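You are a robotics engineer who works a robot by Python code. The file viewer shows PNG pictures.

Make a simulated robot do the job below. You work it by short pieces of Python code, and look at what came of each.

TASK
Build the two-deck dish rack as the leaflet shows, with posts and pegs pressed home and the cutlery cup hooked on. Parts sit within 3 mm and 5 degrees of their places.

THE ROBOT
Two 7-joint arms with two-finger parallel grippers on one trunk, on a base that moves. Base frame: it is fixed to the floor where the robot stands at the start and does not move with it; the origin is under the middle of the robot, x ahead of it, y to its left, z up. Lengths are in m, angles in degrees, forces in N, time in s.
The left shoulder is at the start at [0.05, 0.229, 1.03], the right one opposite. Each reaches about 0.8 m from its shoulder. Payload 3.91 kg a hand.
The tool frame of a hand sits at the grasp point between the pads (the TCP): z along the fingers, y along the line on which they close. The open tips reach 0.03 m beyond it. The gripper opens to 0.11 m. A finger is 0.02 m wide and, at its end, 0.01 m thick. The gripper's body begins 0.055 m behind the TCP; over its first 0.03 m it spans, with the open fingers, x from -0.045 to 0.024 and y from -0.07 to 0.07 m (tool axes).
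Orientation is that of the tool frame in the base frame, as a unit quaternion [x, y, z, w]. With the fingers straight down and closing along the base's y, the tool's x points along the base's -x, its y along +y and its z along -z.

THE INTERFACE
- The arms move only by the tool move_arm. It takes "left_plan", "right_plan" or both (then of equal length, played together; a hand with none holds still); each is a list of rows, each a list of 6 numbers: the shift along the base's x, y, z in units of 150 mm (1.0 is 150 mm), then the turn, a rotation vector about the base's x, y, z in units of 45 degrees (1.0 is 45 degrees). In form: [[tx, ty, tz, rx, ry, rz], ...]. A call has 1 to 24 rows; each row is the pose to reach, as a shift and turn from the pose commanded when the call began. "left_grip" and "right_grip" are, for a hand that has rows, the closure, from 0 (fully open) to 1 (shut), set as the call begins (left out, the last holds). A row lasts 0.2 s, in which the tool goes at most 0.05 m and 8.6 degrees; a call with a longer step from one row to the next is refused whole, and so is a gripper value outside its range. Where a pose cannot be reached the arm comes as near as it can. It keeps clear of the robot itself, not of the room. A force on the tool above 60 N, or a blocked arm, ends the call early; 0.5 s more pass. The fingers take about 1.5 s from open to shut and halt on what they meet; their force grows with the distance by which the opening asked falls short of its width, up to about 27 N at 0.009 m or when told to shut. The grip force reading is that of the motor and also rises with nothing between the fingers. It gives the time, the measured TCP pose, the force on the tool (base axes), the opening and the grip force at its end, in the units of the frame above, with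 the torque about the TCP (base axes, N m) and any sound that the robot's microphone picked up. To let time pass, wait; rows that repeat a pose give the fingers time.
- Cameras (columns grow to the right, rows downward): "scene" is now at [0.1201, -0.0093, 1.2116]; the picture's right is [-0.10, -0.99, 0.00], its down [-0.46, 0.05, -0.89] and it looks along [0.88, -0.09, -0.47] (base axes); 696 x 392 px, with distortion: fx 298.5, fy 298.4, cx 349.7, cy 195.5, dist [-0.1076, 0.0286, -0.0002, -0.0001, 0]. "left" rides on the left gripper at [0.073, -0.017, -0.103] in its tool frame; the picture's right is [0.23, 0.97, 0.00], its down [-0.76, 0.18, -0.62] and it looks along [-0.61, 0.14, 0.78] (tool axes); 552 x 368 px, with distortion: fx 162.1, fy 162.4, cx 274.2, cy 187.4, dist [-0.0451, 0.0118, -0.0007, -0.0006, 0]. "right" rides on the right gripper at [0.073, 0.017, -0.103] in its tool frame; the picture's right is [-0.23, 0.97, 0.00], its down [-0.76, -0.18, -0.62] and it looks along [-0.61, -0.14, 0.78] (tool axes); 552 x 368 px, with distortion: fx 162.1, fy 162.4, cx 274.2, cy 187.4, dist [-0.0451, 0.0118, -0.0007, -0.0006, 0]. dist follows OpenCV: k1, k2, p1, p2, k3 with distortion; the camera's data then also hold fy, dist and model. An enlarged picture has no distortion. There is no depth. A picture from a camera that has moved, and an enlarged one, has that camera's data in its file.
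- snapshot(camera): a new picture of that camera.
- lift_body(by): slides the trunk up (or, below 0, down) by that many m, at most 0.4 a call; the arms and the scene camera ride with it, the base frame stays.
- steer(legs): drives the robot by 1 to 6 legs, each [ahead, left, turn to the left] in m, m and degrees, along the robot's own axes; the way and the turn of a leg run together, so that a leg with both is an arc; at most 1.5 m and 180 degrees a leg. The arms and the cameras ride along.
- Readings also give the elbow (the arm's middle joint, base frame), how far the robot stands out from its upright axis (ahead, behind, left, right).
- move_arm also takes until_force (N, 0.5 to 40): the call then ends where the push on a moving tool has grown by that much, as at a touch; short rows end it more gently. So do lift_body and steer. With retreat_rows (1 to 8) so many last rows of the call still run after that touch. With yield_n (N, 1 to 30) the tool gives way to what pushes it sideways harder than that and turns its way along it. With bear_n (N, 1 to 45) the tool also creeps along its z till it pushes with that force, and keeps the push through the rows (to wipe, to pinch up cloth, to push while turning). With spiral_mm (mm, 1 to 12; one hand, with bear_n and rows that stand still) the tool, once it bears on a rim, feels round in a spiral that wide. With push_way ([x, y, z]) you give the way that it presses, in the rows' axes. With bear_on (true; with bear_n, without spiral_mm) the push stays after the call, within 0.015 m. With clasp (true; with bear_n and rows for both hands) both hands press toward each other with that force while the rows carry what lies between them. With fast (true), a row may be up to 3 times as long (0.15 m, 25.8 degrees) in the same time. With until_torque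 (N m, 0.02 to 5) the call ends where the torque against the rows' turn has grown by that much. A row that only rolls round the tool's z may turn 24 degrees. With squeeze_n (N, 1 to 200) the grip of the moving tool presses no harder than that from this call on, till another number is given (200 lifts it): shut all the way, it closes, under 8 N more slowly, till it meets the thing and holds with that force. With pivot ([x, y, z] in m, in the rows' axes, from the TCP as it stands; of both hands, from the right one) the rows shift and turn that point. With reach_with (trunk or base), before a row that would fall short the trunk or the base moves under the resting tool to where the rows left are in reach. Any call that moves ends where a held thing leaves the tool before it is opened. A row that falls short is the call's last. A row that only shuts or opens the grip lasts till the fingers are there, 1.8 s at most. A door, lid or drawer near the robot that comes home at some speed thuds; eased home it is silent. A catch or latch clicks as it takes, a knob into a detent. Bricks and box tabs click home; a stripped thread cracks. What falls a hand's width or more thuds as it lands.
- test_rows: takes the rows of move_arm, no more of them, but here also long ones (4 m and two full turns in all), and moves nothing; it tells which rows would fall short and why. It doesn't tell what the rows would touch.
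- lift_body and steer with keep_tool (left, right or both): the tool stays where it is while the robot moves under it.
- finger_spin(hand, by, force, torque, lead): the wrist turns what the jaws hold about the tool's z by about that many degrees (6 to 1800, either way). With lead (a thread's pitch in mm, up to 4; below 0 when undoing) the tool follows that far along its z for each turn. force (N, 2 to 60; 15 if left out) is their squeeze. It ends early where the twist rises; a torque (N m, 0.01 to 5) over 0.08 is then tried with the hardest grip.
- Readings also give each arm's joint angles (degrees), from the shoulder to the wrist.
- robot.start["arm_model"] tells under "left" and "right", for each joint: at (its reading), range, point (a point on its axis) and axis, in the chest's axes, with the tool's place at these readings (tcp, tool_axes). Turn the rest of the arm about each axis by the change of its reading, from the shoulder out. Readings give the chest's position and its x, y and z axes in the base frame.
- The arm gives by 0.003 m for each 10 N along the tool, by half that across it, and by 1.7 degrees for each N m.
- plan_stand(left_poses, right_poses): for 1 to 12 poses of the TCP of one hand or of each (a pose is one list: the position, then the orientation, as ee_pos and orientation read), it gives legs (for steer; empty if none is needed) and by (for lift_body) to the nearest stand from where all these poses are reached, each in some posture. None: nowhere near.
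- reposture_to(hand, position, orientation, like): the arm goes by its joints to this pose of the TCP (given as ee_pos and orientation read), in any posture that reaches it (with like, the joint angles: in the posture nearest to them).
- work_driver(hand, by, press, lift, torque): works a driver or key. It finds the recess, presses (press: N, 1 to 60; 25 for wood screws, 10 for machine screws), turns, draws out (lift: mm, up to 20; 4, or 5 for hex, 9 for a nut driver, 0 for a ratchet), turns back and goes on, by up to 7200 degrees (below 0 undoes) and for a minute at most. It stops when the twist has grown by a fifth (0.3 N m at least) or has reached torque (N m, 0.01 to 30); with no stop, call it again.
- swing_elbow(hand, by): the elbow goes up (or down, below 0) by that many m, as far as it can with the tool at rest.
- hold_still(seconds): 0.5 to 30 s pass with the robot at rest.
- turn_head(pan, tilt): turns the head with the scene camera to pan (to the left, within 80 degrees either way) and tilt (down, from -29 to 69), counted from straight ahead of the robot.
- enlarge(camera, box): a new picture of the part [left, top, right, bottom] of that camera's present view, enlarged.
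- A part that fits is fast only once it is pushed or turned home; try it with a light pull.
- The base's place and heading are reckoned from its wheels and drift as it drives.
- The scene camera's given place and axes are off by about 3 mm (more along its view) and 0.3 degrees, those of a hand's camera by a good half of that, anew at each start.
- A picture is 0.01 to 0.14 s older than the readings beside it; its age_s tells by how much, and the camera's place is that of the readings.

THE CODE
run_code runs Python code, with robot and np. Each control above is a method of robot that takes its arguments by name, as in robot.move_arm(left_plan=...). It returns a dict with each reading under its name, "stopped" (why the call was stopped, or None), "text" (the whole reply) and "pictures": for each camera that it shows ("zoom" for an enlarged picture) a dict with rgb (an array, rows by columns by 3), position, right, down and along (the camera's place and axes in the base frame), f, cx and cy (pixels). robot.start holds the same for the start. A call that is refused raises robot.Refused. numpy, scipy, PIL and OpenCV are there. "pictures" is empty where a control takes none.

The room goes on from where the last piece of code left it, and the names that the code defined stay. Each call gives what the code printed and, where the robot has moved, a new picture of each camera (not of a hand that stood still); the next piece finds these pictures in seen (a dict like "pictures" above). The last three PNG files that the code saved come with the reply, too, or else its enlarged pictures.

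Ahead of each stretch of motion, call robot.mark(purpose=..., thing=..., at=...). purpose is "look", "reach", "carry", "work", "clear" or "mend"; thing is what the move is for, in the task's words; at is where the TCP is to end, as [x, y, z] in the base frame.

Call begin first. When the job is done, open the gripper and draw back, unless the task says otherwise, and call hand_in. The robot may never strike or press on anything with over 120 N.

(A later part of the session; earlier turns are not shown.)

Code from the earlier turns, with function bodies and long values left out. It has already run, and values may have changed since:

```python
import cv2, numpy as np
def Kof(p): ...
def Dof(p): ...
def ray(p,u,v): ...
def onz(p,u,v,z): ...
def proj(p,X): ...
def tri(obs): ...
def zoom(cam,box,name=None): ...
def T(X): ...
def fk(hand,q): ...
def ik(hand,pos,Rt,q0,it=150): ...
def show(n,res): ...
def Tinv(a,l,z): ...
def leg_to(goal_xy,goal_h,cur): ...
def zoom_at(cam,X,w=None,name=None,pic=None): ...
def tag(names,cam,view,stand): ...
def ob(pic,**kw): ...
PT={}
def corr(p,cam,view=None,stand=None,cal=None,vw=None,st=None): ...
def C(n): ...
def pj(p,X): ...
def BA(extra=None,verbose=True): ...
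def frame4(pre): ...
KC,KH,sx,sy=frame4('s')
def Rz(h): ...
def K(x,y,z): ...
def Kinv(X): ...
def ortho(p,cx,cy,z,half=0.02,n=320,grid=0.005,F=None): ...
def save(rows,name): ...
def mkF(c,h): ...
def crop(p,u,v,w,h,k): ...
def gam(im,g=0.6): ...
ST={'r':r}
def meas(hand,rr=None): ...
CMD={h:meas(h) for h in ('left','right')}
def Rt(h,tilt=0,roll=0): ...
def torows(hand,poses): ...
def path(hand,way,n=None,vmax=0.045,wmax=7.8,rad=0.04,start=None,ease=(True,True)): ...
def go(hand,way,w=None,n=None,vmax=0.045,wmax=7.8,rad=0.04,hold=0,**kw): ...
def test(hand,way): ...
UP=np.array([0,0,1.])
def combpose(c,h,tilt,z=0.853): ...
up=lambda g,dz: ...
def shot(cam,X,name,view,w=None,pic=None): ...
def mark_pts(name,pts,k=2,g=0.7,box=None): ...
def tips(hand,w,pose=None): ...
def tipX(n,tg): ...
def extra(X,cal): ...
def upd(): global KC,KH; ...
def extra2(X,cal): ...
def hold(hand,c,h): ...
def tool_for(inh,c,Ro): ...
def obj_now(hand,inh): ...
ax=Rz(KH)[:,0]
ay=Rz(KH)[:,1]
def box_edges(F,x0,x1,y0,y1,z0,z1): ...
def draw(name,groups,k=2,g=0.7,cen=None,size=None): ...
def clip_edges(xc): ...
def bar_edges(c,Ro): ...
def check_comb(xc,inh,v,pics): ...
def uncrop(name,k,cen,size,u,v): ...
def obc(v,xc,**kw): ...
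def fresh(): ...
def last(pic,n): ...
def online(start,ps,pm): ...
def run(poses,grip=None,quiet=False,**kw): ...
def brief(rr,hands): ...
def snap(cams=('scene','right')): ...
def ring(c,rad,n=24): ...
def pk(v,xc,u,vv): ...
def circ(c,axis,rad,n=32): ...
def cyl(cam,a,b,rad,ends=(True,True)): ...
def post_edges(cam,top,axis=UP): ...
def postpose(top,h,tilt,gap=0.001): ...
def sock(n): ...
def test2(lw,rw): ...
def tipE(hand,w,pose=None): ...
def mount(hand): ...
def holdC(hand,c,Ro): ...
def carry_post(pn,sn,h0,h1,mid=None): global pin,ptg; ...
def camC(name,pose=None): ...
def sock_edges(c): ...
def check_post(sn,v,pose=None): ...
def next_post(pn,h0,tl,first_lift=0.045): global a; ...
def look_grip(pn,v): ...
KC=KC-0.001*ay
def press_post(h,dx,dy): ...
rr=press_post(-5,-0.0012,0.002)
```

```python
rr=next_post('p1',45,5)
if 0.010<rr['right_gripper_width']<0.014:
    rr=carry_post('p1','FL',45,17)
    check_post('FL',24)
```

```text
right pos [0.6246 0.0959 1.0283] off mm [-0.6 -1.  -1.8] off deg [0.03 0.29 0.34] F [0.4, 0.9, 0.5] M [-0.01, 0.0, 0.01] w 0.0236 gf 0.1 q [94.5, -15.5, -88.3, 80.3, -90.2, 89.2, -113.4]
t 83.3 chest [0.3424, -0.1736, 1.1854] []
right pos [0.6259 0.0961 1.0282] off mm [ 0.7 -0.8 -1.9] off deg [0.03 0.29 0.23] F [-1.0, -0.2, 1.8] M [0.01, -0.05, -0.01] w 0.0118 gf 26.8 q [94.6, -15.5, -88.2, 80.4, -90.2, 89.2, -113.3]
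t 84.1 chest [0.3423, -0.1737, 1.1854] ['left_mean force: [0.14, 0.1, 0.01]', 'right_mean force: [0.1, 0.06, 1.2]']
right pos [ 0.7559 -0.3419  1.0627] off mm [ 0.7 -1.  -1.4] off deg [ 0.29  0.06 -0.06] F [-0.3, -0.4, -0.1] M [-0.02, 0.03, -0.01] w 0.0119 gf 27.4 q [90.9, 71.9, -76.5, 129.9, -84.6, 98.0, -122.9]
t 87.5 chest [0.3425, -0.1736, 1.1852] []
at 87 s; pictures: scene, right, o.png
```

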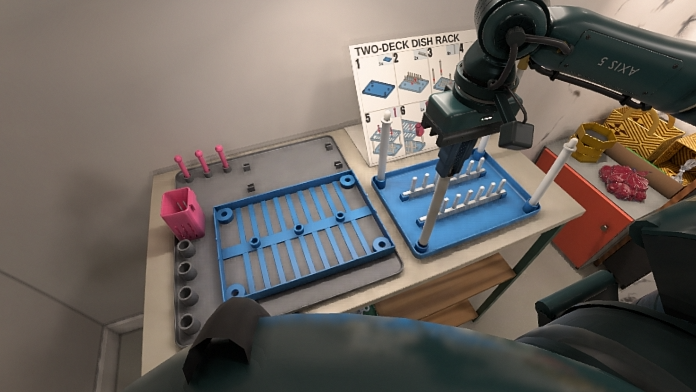

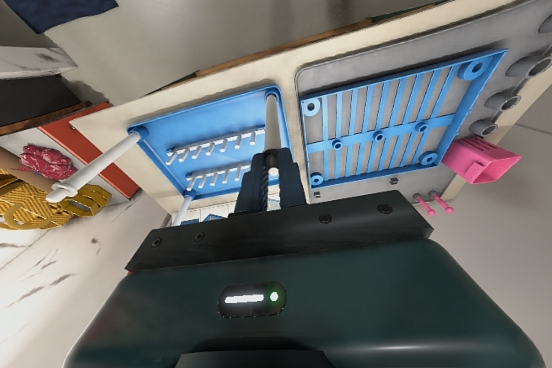

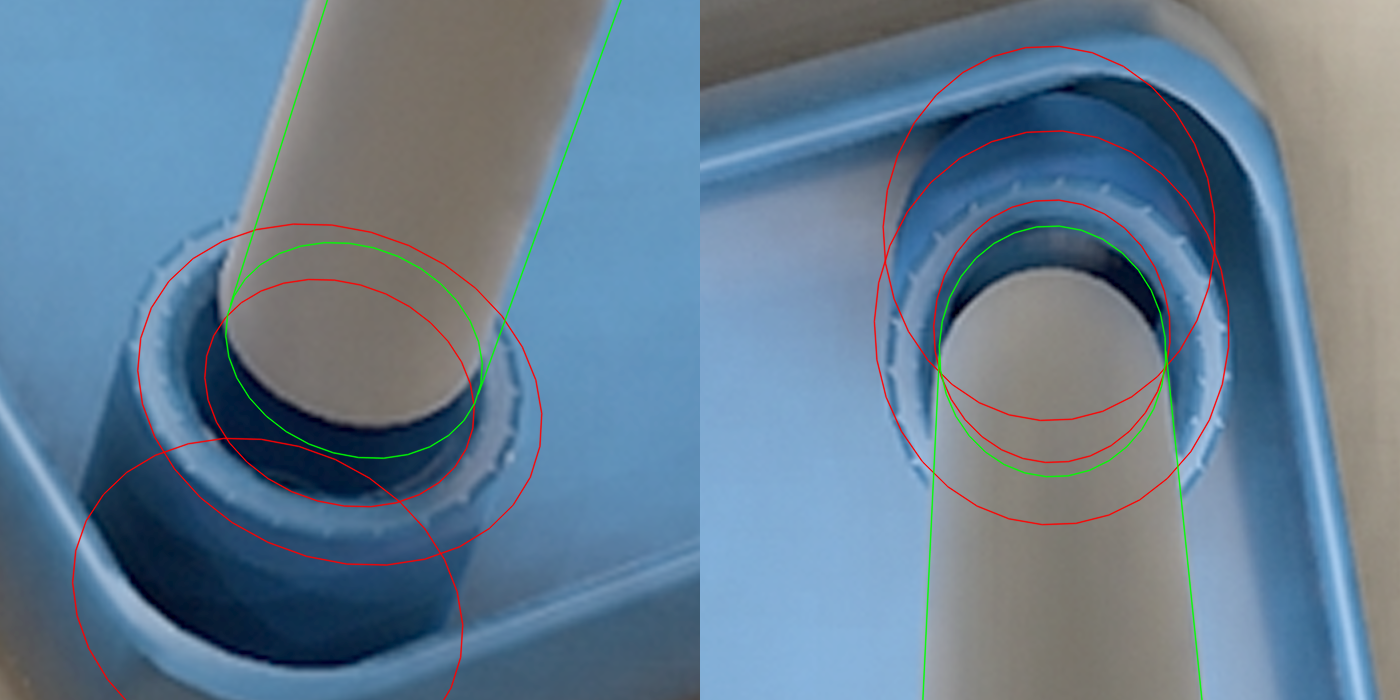

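```python
rr=press_post(17,0.0007,0.0004)
check_post('FL',25)
```

```text
right pos [ 0.7569 -0.3407  1.0289] off mm [ 1.2 -0.4  0. ] off deg [ 0.18 -0.07  0.16] F [-0.9, 0.1, 0.6] M [0.03, 0.06, -0.02] w 0.0119 gf 27.1 q [86.3, 72.5, -78.7, 130.8, -90.0, 93.7, -123.0]
t 90.0 chest [0.3423, -0.1736, 1.1851] ['heard: snap', "stopped in row 9 (right hand): the force on the tool changed by as much as was asked; the commanded pose now lies on the row's line, as far along as the tool got"]
down [  0.5525   0.5872 -35.215 ]
at 90 s; pictures: scene, right, o.png
```

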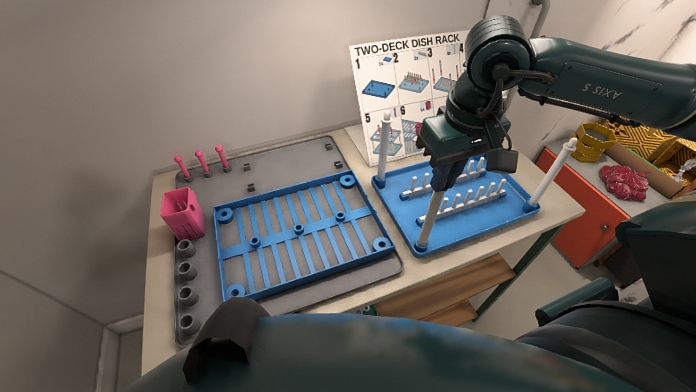

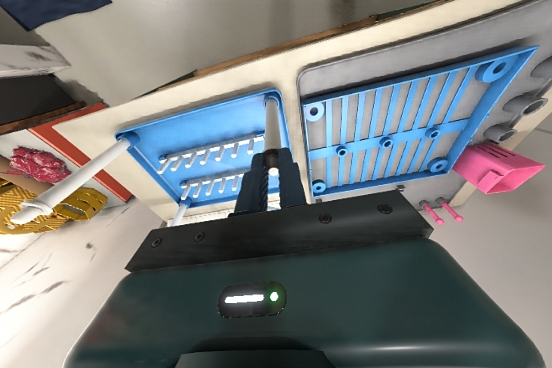

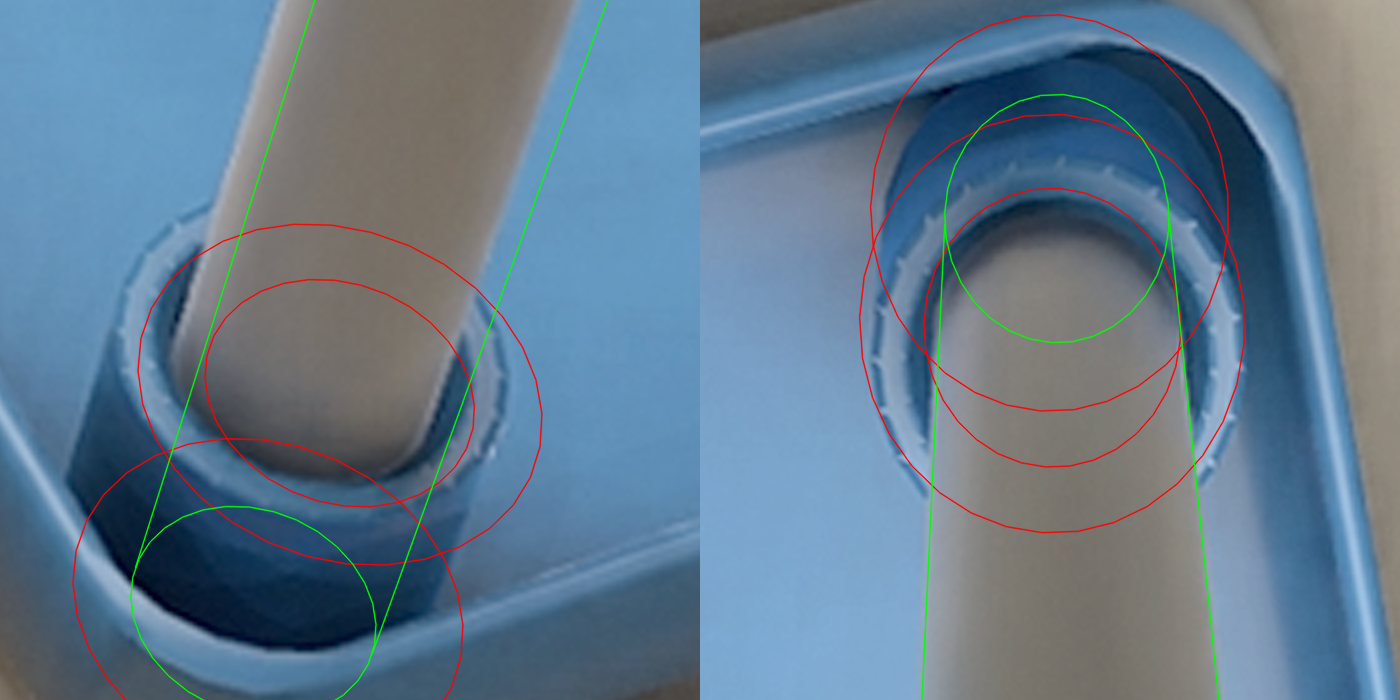

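```python
def chest(): 
    rr=ST['r'];return np.array(rr['chest position']),np.array(rr['chest axes']).T
def track(hand,poses,q=None):
    c,Rc=chest();q=np.array(q if q is not None else ST['r'][hand+'_joint angles']);out=[]
    for p,R_ in poses:
        q,e=ik(hand,Rc.T@(p-c),Rc.T@R_,q,40);_,_,pts,_=fk(hand,q);out.append((q.copy(),e,pts@Rc.T+c))
    return out
def segd(p,a,b): d=b-a;t=np.clip((p-a)@d/(d@d),0,1);return np.linalg.norm(a+t*d-p)
c,Rc=chest();print(fk('right',ST['r']['right_joint angles'])[2][3]@Rc.T+c,ST['r']['right_elbow'])
DC,DH,_,_=frame4('d');print(DC,np.degrees(DH),PT['d2'],PT['d1'],PT['d3'],PT['cFL'])
gd=(np.array([DC[0],DC[1],0.808+0.0297]),Rt(DH,0))
p0,R0=CMD['right']
ps=path('right',[(p0+UP*0.06,R0),up(gd,0.2),gd],rad=[0.025,0.1])
tops=[np.array([*sock(n)[:2],1.017]) for n in ('FL','BL')]
for (p,_),(q,e,pts) in zip(ps,track('right',ps)):
    print(T(p),q.round(0),'elbow',T(pts[3]),[round(min(segd(t,pts[1],pts[3]),segd(t,pts[3],pts[5])),3) for t in tops])
for q in ([82.5,12.8,-108.3,60.6,-112.6,52.0,-119.9],[86.6,74.1,-115.5,98.3,-114.6,37.0,-143.2]):print(T(fk('right',q)[2][3]@Rc.T+c))
pics=snap(('scene',));shot('scene',PT['d2'],'n1','s26',pic=pics['scene'])
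cam=C('n1')['position'];d2=np.array([DC[0],DC[1],PT['d2'][2]])
save([[draw('n1',[((255,0,0),cyl(cam,d2,d2-UP*0.015,0.01)+circ(d2,UP,0.0055))],4,cen=d2,size=(700,600))]],'o.png')
```

```text
[ 0.6407 -0.6279  1.1818] [0.6386, -0.6309, 1.1816]
[ 0.8223 -0.0872  0.8171] 17.07841376805988 [ 0.8211 -0.0871  0.822 ] [0.7936 0.0032 0.8221] [ 0.8493 -0.1779  0.822 ] [0.6584 0.0399 0.8294]
[ 0.0566 -0.5497  1.0442] [  88.   72.  -77.  130.  -88.   96. -123.] elbow [-0.1385 -0.7866  1.186 ] [np.float64(0.216), np.float64(0.307)]
[ 0.0575 -0.5483  1.0746] [  92.   70.  -75.  129.  -83.  100. -122.] elbow [-0.1319 -0.784   1.1943] [np.float64(0.243), np.float64(0.328)]
[ 0.0785 -0.5156  1.081 ] [  93.   62.  -75.  124.  -83.  101. -118.] elbow [-0.0891 -0.7636  1.198 ] [np.float64(0.238), np.float64(0.321)]
[ 0.1017 -0.4795  1.0726] [  92.   53.  -77.  119.  -85.  101. -114.] elbow [-0.05   -0.7371  1.1969] [np.float64(0.223), np.float64(0.303)]
[ 0.1249 -0.4434  1.0642] [  92.   45.  -79.  113.  -87.  100. -112.] elbow [-0.0167 -0.7065  1.1952] [np.float64(0.209), np.float64(0.286)]
[ 0.1481 -0.4074  1.0555] [  91.   37.  -80.  106.  -88.   99. -112.] elbow [ 0.0109 -0.6727  1.1932] [np.float64(0.197), np.float64(0.27)]
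[ 0.1702 -0.3731  1.0403] [  90.   29.  -82.   98.  -90.   98. -112.] elbow [ 0.0319 -0.6384  1.1877] [np.float64(0.183), np.float64(0.253)]
[ 0.1875 -0.3462  1.011 ] [  88.   24.  -84.   92.  -92.   95. -113.] elbow [ 0.0448 -0.6103  1.1747] [np.float64(0.163), np.float64(0.234)]
[ 0.1964 -0.3322  0.9709] [  84.   21.  -86.   87.  -96.   91. -115.] elbow [ 0.0493 -0.5946  1.1557] [np.float64(0.14), np.float64(0.214)]
[ 0.1981 -0.3296  0.9273] [  80.   20.  -89.   85.  -99.   87. -115.] elbow [ 0.0481 -0.5896  1.1349] [np.float64(0.116), np.float64(0.196)]
[ 0.1981 -0.3296  0.8836] [  76.   19.  -91.   83. -102.   83. -116.] elbow [ 0.0452 -0.5853  1.1141] [np.float64(0.092), np.float64(0.183)]
[ 0.1981 -0.3296  0.853 ] [  74.   18.  -93.   80. -104.   80. -117.] elbow [ 0.0427 -0.5807  1.0996] [np.float64(0.075), np.float64(0.177)]
[ 0.1981 -0.3296  0.8377] [  72.   17.  -93.   79. -105.   79. -118.] elbow [ 0.0412 -0.5778  1.0923] [np.float64(0.067), np.float64(0.175)]
[ 0.058  -0.555   1.1389]
[-0.1521 -0.7908  1.1705]
at 90 s; pictures: o.png
```

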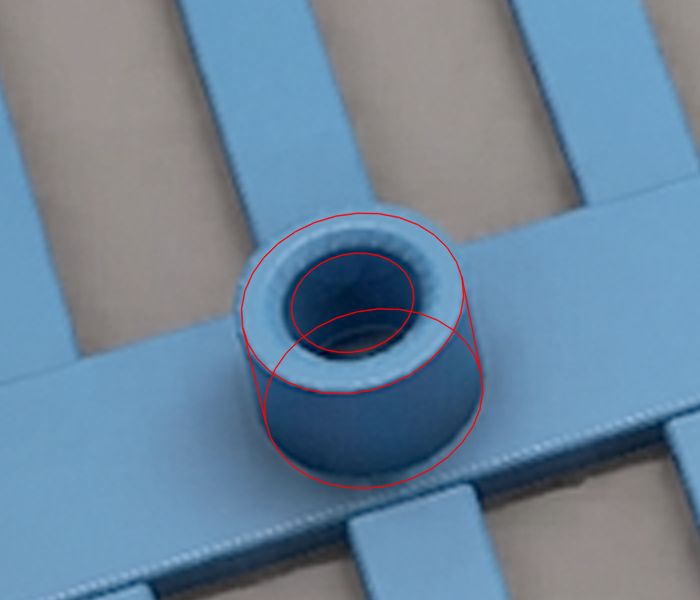

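```python
pics=snap(('scene',))
shot('scene',Tinv(0.35,-0.11,0.87),'u1','s26',pic=pics['scene']);shot('scene',PT['g2']-UP*0.03,'u2','s26',pic=pics['scene'])
shot('right',Tinv(0.35,-0.11,0.87),'u3','r26',w=120)
save([[draw('u1',[],3,cen=Tinv(0.35,-0.11,0.87),size=(900,1000)),draw('m1',[],3,cen=Tinv(0.35,-0.12,0.88),size=(700,1000))]],'o.png')
save([[draw('u2',[],3,cen=PT['g2']-UP*0.03,size=(1300,700))]],'f.png')
def off_(n,k,cen,size): return lambda u,v:(C(n),*uncrop(n,k,cen,size,u,v))
```

```text
at 90 s; pictures: o.png, f.png
```

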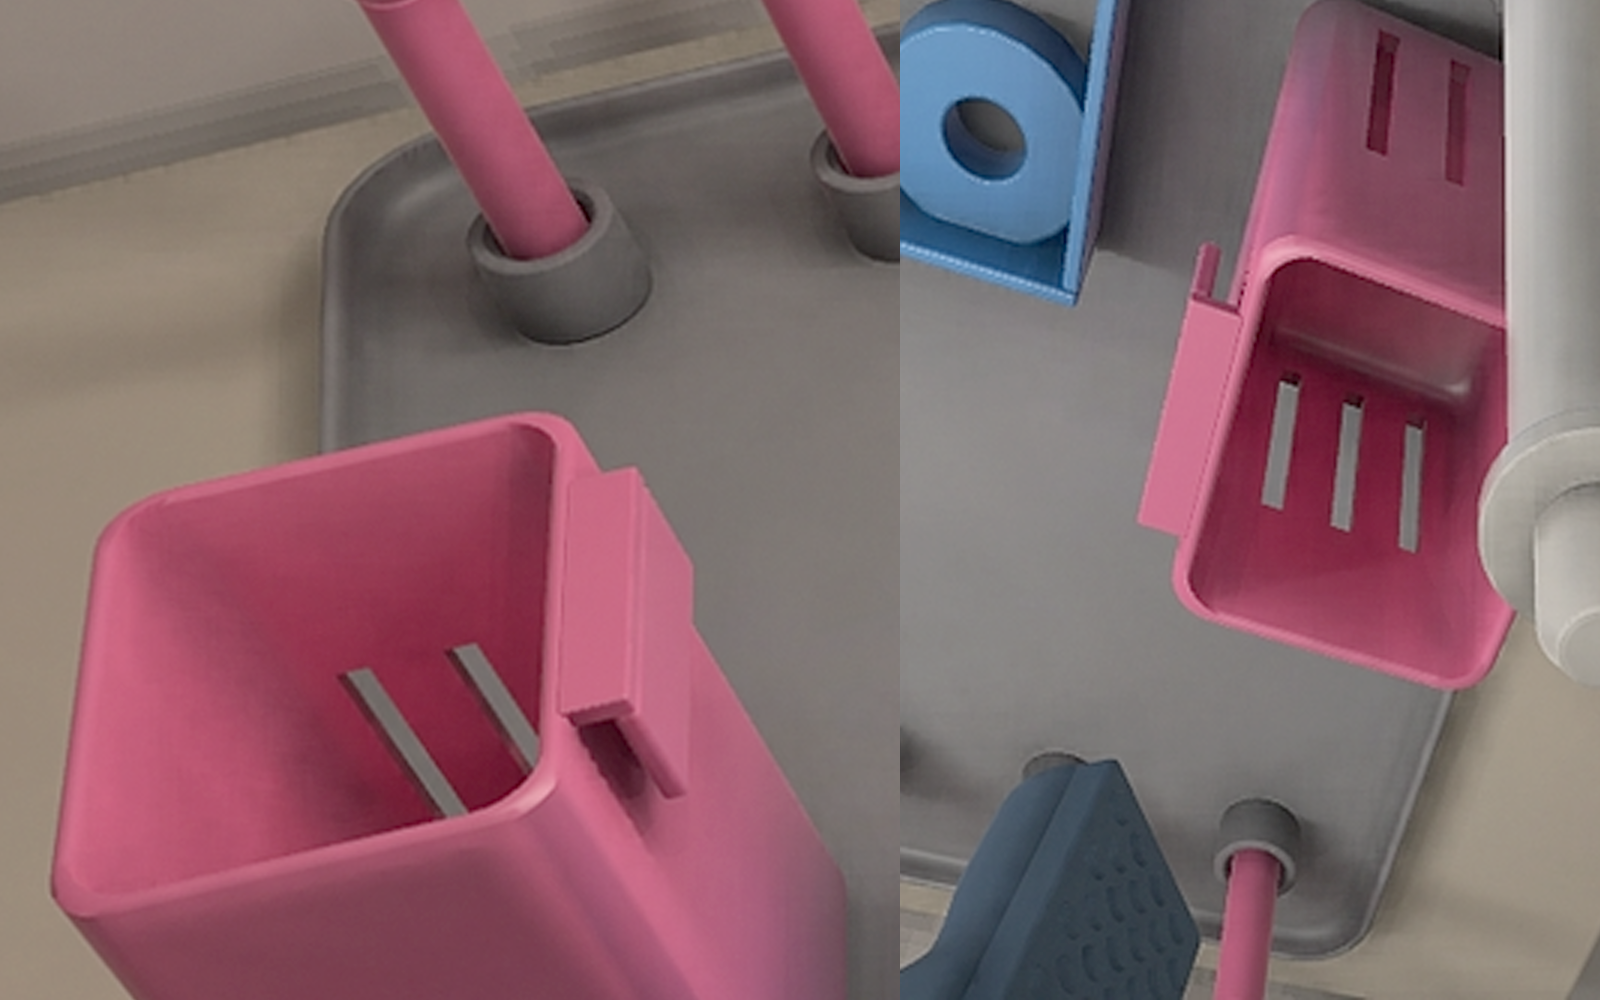

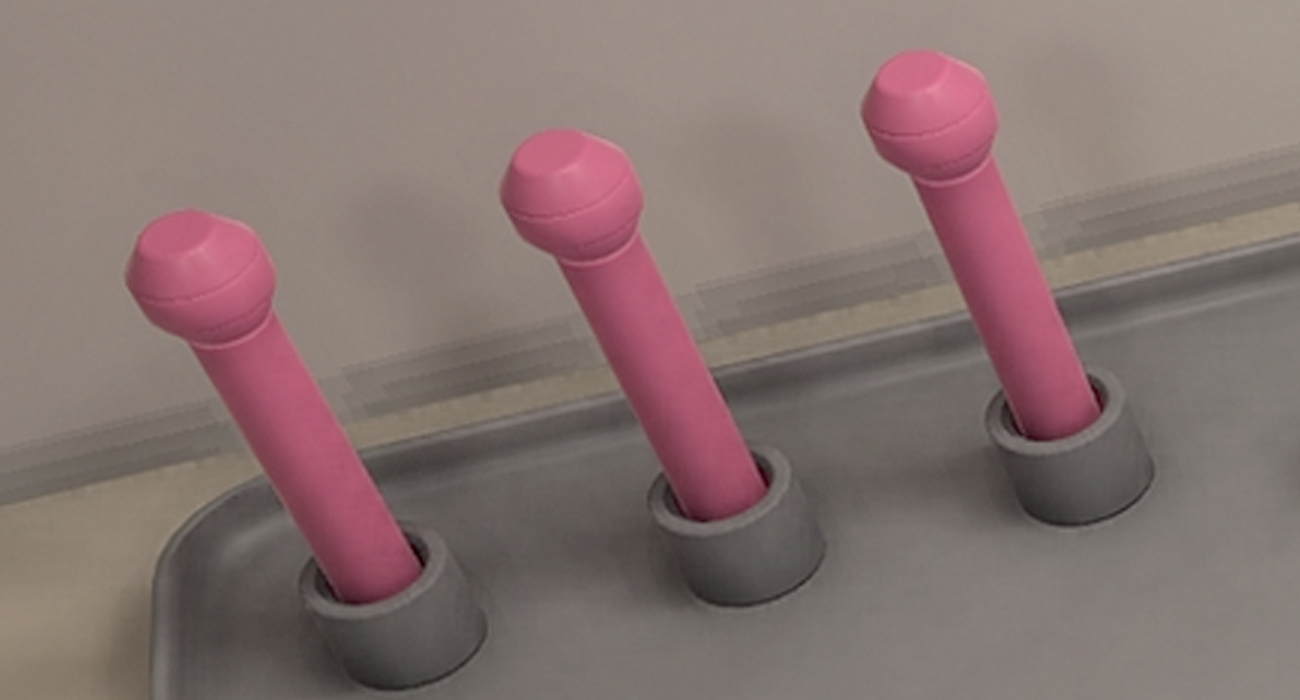

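```python
fa=off_('u1',3,Tinv(0.35,-0.11,0.87),(900,1000));fb0=off_('m1',3,Tinv(0.35,-0.12,0.88),(700,1000));fb=lambda u,v:fb0(u-900,v)
for n,p1_,p2_ in [('hook near outer top',(632,699),(1191,298)),('hook far outer top',(635,468),(1140,523)),('hook near outer bottom',(683,797),(1199,243)),('hook near inner top',(563,711),(1240,317))]:
    X,e=tri([fa(*p1_),fb(*p2_)]);print(n,T(X),np.round(e,4))
F=lambda x,y,z:Tinv(x,y,z)
save([[ortho(C(n),0.355,-0.115,0.903,half=0.06,n=600,grid=0.01,F=F) for n in ('u1','c3','c4')]],'o.png')
print([T(PT[k]) for k in ('g1','g2','g3')],T(KC),T(DC),T(np.array(ST['r']['chest position'])))
```

```text
hook near outer top [ 0.2802 -0.1393  0.8942] [0.0005 0.0005]
hook far outer top [ 0.32   -0.1414  0.8947] [0.0007 0.0007]
hook near outer bottom [ 0.2796 -0.1392  0.8772] [0.0014 0.0014]
hook near inner top [ 0.2803 -0.1319  0.8952] [0.0006 0.0006]
[array([ 0.4661, -0.1028,  0.8757]), array([ 0.465 , -0.1536,  0.8758]), array([ 0.4641, -0.2037,  0.8758])] [ 0.1557 -0.7013  0.8313] [ 0.1981 -0.3296  0.8171] [-0.285  -0.2634  1.1851]
at 90 s; pictures: o.png
```

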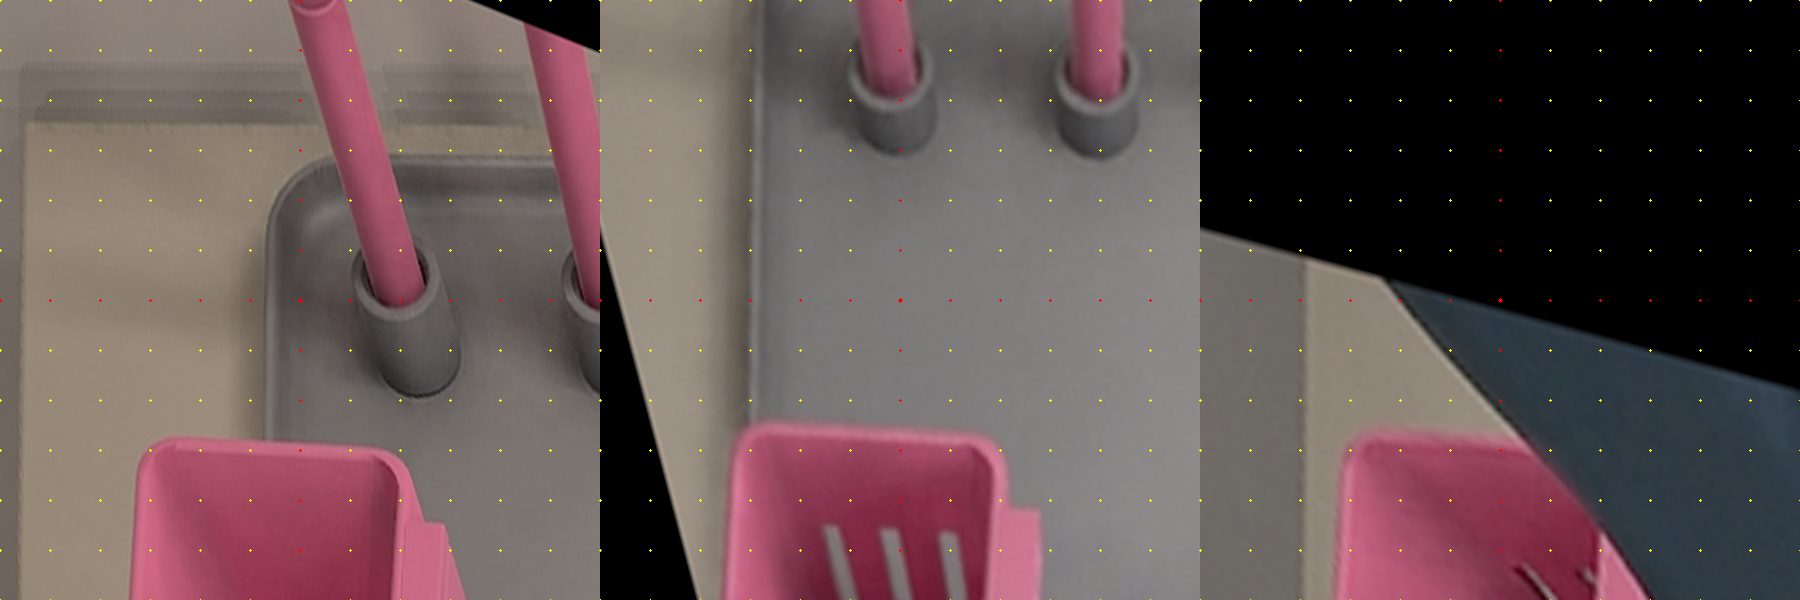

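```python
robot.mark(purpose='clear',thing='post',at=list(CMD['right'][0]+UP*0.05))
run({'right':[CMD['right']]},{'right':0.036},quiet=True)
gd=(np.array([DC[0],DC[1],0.8085+0.0297]),Rt(DH,0))
robot.mark(purpose='reach',thing='upper deck',at=list(gd[0]))
p0,R0=CMD['right']
rr=go('right',[(p0+UP*0.055,R0),up(gd,0.21),up(gd,0.125)],rad=[0.025,0.09])
print('elbow',T(np.array(rr['right_elbow'])))
rr=robot.swing_elbow(hand='right',by=0.07);ST['r']=rr;brief(rr,['right']);print('elbow',T(np.array(rr['right_elbow'])))
ps=path('right',[gd],vmax=0.03)
tops=[np.array([*sock(n)[:2],1.017]) for n in ('FL','BL')]
for (p,_),(q,e,pts) in zip(ps,track('right',ps)):
    print(T(p),q.round(0),'elbow',T(pts[3]),[round(float(min(segd(t,pts[1],pts[3]),segd(t,pts[3],pts[5]))),3) for t in tops])
pics=snap()
shot('right',DC,'v1','r27',w=150,pic=pics['right']);camC('v1')
d2=np.array([DC[0],DC[1],0.822])
save([[draw('v1',[((255,0,0),cyl(C('v1')['position'],d2,d2-UP*0.015,0.01)+circ(d2,UP,0.0055))],2)]],'o.png')
```

```text
right pos [ 0.8231 -0.089   0.9633] off mm [ 0.8 -1.8  0.1] off deg [-0.03  0.23  0.3 ] F [-0.5, 0.6, 0.2] M [-0.01, 0.0, 0.0] w 0.0359 gf 0.0 q [83.9, 20.0, -87.6, 86.5, -95.6, 90.2, -115.1]
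t 93.4 chest [0.3424, -0.1737, 1.1849] []
elbow [ 0.0475 -0.592   1.1542]
right pos [ 0.8228 -0.0889  0.9637] off mm [ 0.5 -1.7  0.5] off deg [0.1  0.13 0.3 ] F [-0.3, 0.1, 0.6] M [0.0, 0.0, -0.01] w 0.0359 gf 0.1 q [97.3, 18.5, -106.2, 86.6, -81.9, 76.8, -115.3]
t 94.6 chest [0.3424, -0.1738, 1.1858] []
elbow [ 0.0526 -0.5847  1.2189]
[ 0.1981 -0.3296  0.9546] [  97.   18. -107.   86.  -83.   76. -115.] elbow [ 0.053  -0.5835  1.2147] [0.185, 0.229]
[ 0.1981 -0.3296  0.9375] [  95.   18. -108.   86.  -84.   74. -115.] elbow [ 0.0543 -0.5817  1.2059] [0.175, 0.22]
[ 0.1981 -0.3296  0.913 ] [  93.   17. -109.   85.  -86.   72. -115.] elbow [ 0.0557 -0.5786  1.1931] [0.161, 0.209]
[ 0.1981 -0.3296  0.8884] [  90.   16. -110.   83.  -87.   70. -115.] elbow [ 0.0568 -0.5749  1.1799] [0.146, 0.198]
[ 0.1981 -0.3296  0.8639] [  88.   16. -111.   81.  -89.   68. -115.] elbow [ 0.0574 -0.5704  1.1663] [0.132, 0.189]
[ 0.1981 -0.3296  0.8468] [  86.   15. -112.   80.  -90.   66. -116.] elbow [ 0.0575 -0.5669  1.1565] [0.122, 0.184]
[ 0.1981 -0.3296  0.8382] [  85.   15. -113.   79.  -90.   66. -116.] elbow [ 0.0574 -0.565   1.1516] [0.118, 0.182]
at 95 s; pictures: scene, right, o.png
```

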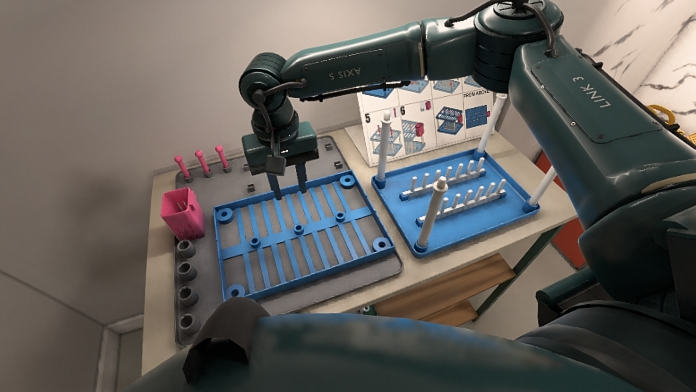

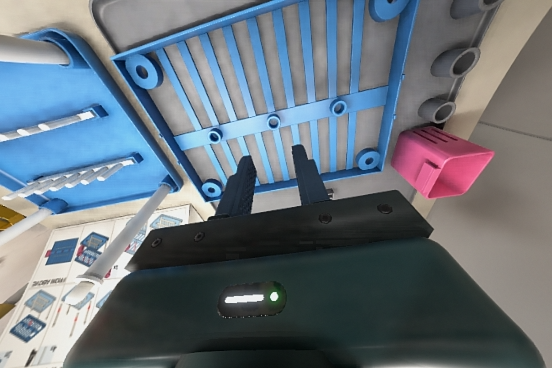

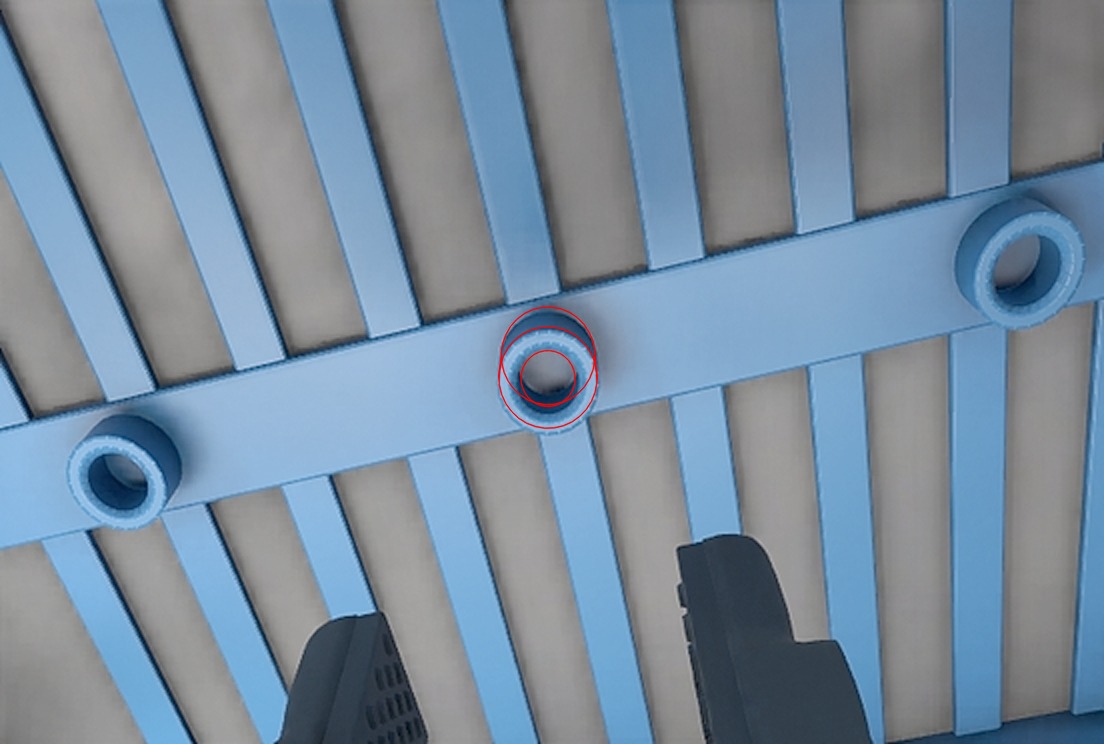

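```python
gd=(gd[0]+0.0007*ax,gd[1])
rr=go('right',[gd],vmax=0.035,w=0.032)
print('elbow',T(np.array(rr['right_elbow'])))
if not rr['stopped']:
    rr=run({'right':[CMD['right']]},{'right':0.0})
pics=snap()
shot('right',d2,'v2','r28',w=120,pic=pics['right']);camC('v2');shot('scene',d2,'v3','s28',pic=pics['scene'])
save([[draw(n,[((255,0,0),cyl(C(n)['position'],d2,d2-UP*0.015,0.01)+circ(d2,UP,0.0055))],k,cen=d2,size=(700,700)) for n,k in (('v2',2),('v3',4))]],'o.png')
```

```text
right pos [ 0.8232 -0.0893  0.839 ] off mm [ 0.2 -2.3  0.8] off deg [0.1  0.13 0.3 ] F [0.0, -1.5, 3.9] M [-0.02, -0.04, -0.07] w 0.0319 gf 0.1 q [84.4, 15.0, -111.6, 78.9, -91.0, 66.4, -116.3]
t 96.2 chest [0.342, -0.1739, 1.1859] []
elbow [ 0.0568 -0.5647  1.1469]
right pos [ 0.8232 -0.0888  0.8391] off mm [ 0.2 -1.8  0.9] off deg [ 0.   -0.    0.41] F [-0.5, -0.1, 3.6] M [0.02, -0.05, -0.02] w 0.0203 gf 26.8 q [84.5, 14.9, -111.7, 79.0, -91.1, 66.4, -116.2]
t 96.7 chest [0.3421, -0.1736, 1.1858] ['left_mean force: [0.36, -0.26, -0.36]', 'right_mean force: [-0.18, -0.84, 3.2]']
at 97 s; pictures: scene, right, o.png
```

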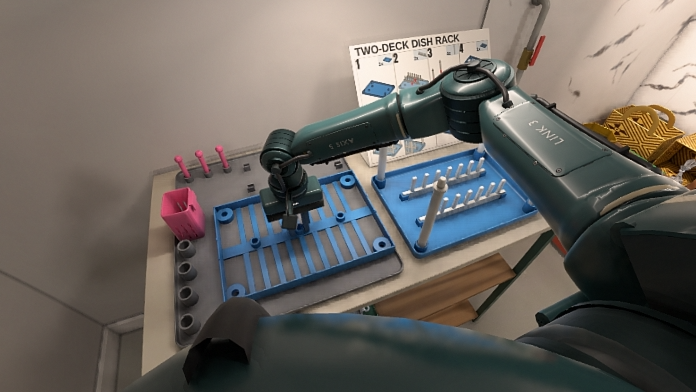

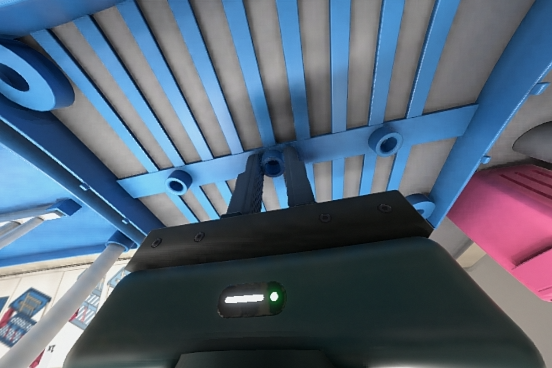

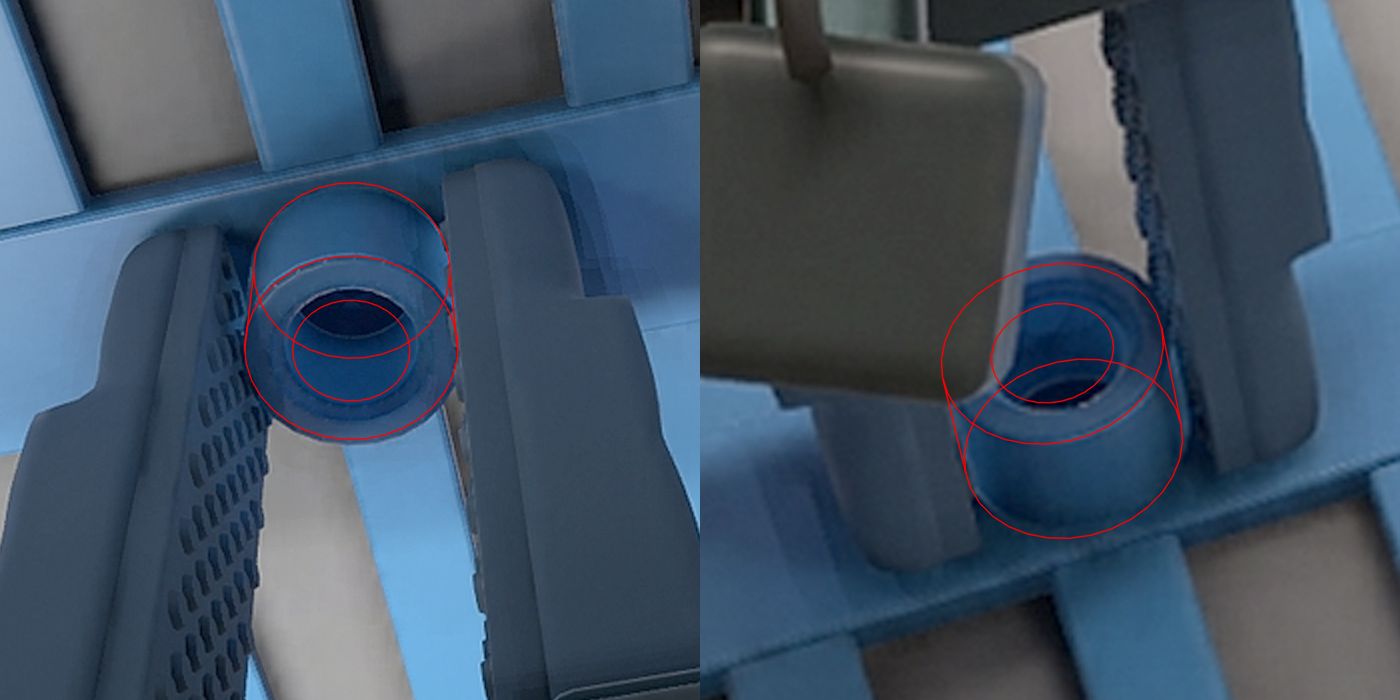

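```python
din=holdC('right',[DC[0],DC[1],0.803],Rz(DH));din=(din[0]-np.array([0,0,0.0008]),din[1]);print(din)
KC=KC+0.0012*ax+0.0007*ay
dtg=tool_for(din,K(0,0,0.9987),Rz(KH))
robot.mark(purpose='carry',thing='upper deck',at=list(dtg[0]))
p0,R0=CMD['right'];zt_=dtg[0][2]+0.05
rr=go('right',[([p0[0],p0[1],zt_],R0),up(dtg,0.05),up(dtg,0.026)],rad=[0.03,0.02],vmax=0.036)
pics=snap();P29=pics
CORN=dict(FL=(-.1,.15),FR=(-.1,-.15),BL=(.1,.15),BR=(.1,-.15))
def deck_now(pose=None):
    p,R_=pose or CMD['right'];return p+R_@din[0],R_@din[1]
def deck_view(v,pics):
    c,Ro=deck_now();ims=[]
    for n in ('BL','BR','FL','FR'):
        x,y=CORN[n];top=K(x,y,1.0167);nm=f's{v}{n}';shot('scene',top,nm,f's{v}',pic=pics['scene']);cam=C(nm)['position']
        hc=c+Ro@np.array([x,y,0.014])
        G=[((255,0,0),post_edges(cam,top)),((0,255,0),circ(hc,Ro[:,2],0.007)+circ(hc,Ro[:,2],0.018)+box_edges(lambda a,b,z:c+Ro@np.array([a,b,z]),-.1195,.1195,-.1695,.1695,0,0.0262))]
        ims.append(draw(nm,G,2,cen=top,size=(700,700)))
    save([ims[:2],ims[2:]],'o.png')
deck_view(29,pics)
```

```text
(array([ 0.0007, -0.    ,  0.0344]), array([[-1.,  0.,  0.],
       [-0.,  1.,  0.],
       [ 0., -0., -1.]]))
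right pos [ 0.8987 -0.4547  1.0581] off mm [ 0.3 -2.1 -1. ] off deg [-0.02  0.11  0.2 ] F [0.1, 0.6, -2.2] M [0.02, 0.02, 0.0] w 0.0203 gf 27.0 q [108.5, 69.5, -102.7, 91.2, -83.5, 94.6, -160.2]
t 101.1 chest [0.3426, -0.1736, 1.1853] []
at 101 s; pictures: scene, right, o.png
```

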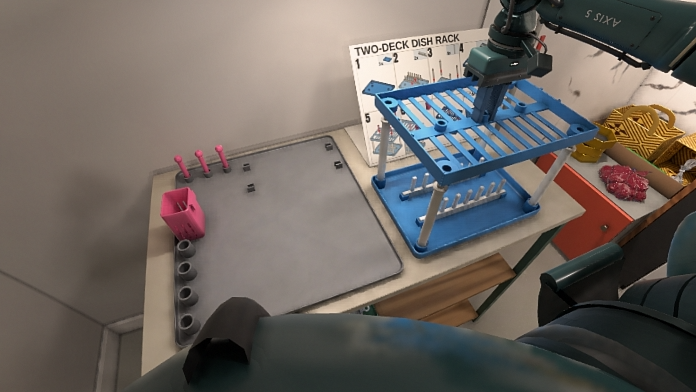

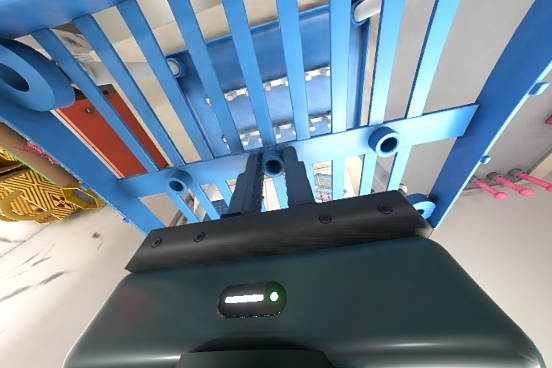

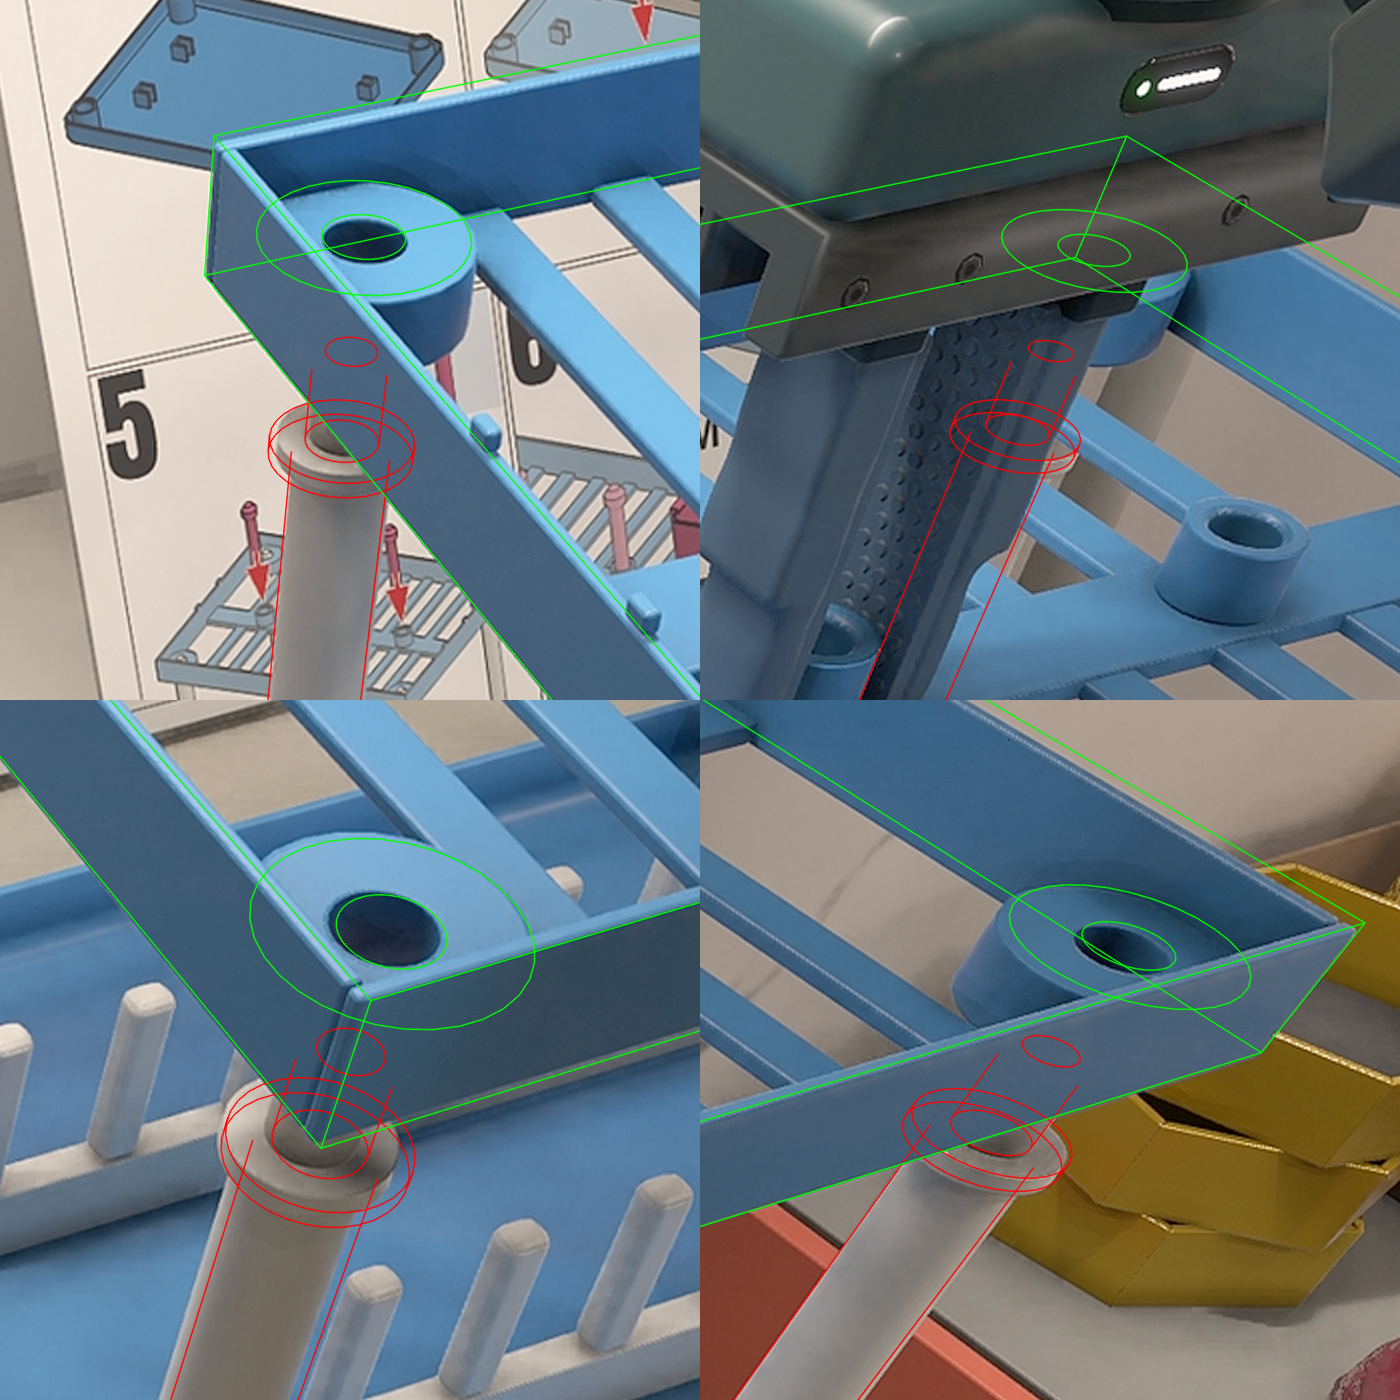

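```python
p1,R1=CMD['right'];R2=Rz(np.radians(-0.25))@R1;d=0.0003*ay-0.0002*ax
rr=run({'right':[(p1+d-UP*z,R2) for z in (0.002,0.005,0.008,0.011,0.014,0.017,0.020,0.023,0.026)]},until_force=4)
print('down',(CMD['right'][0]-p1)*1000)
pics=snap();deck_view(30,pics)
```

```text
right pos [ 0.898  -0.4543  1.0327] off mm [-0.1 -1.9 -0.4] off deg [-0.    0.    0.32] F [-1.2, -0.8, -0.5] M [0.04, -0.01, -0.02] w 0.0203 gf 26.6 q [109.0, 69.8, -107.2, 92.0, -83.5, 90.5, -160.0]
t 103.2 chest [0.3422, -0.1733, 1.1827] []
down [ -0.28     0.2271 -26.    ]
at 103 s; pictures: scene, right, o.png
```

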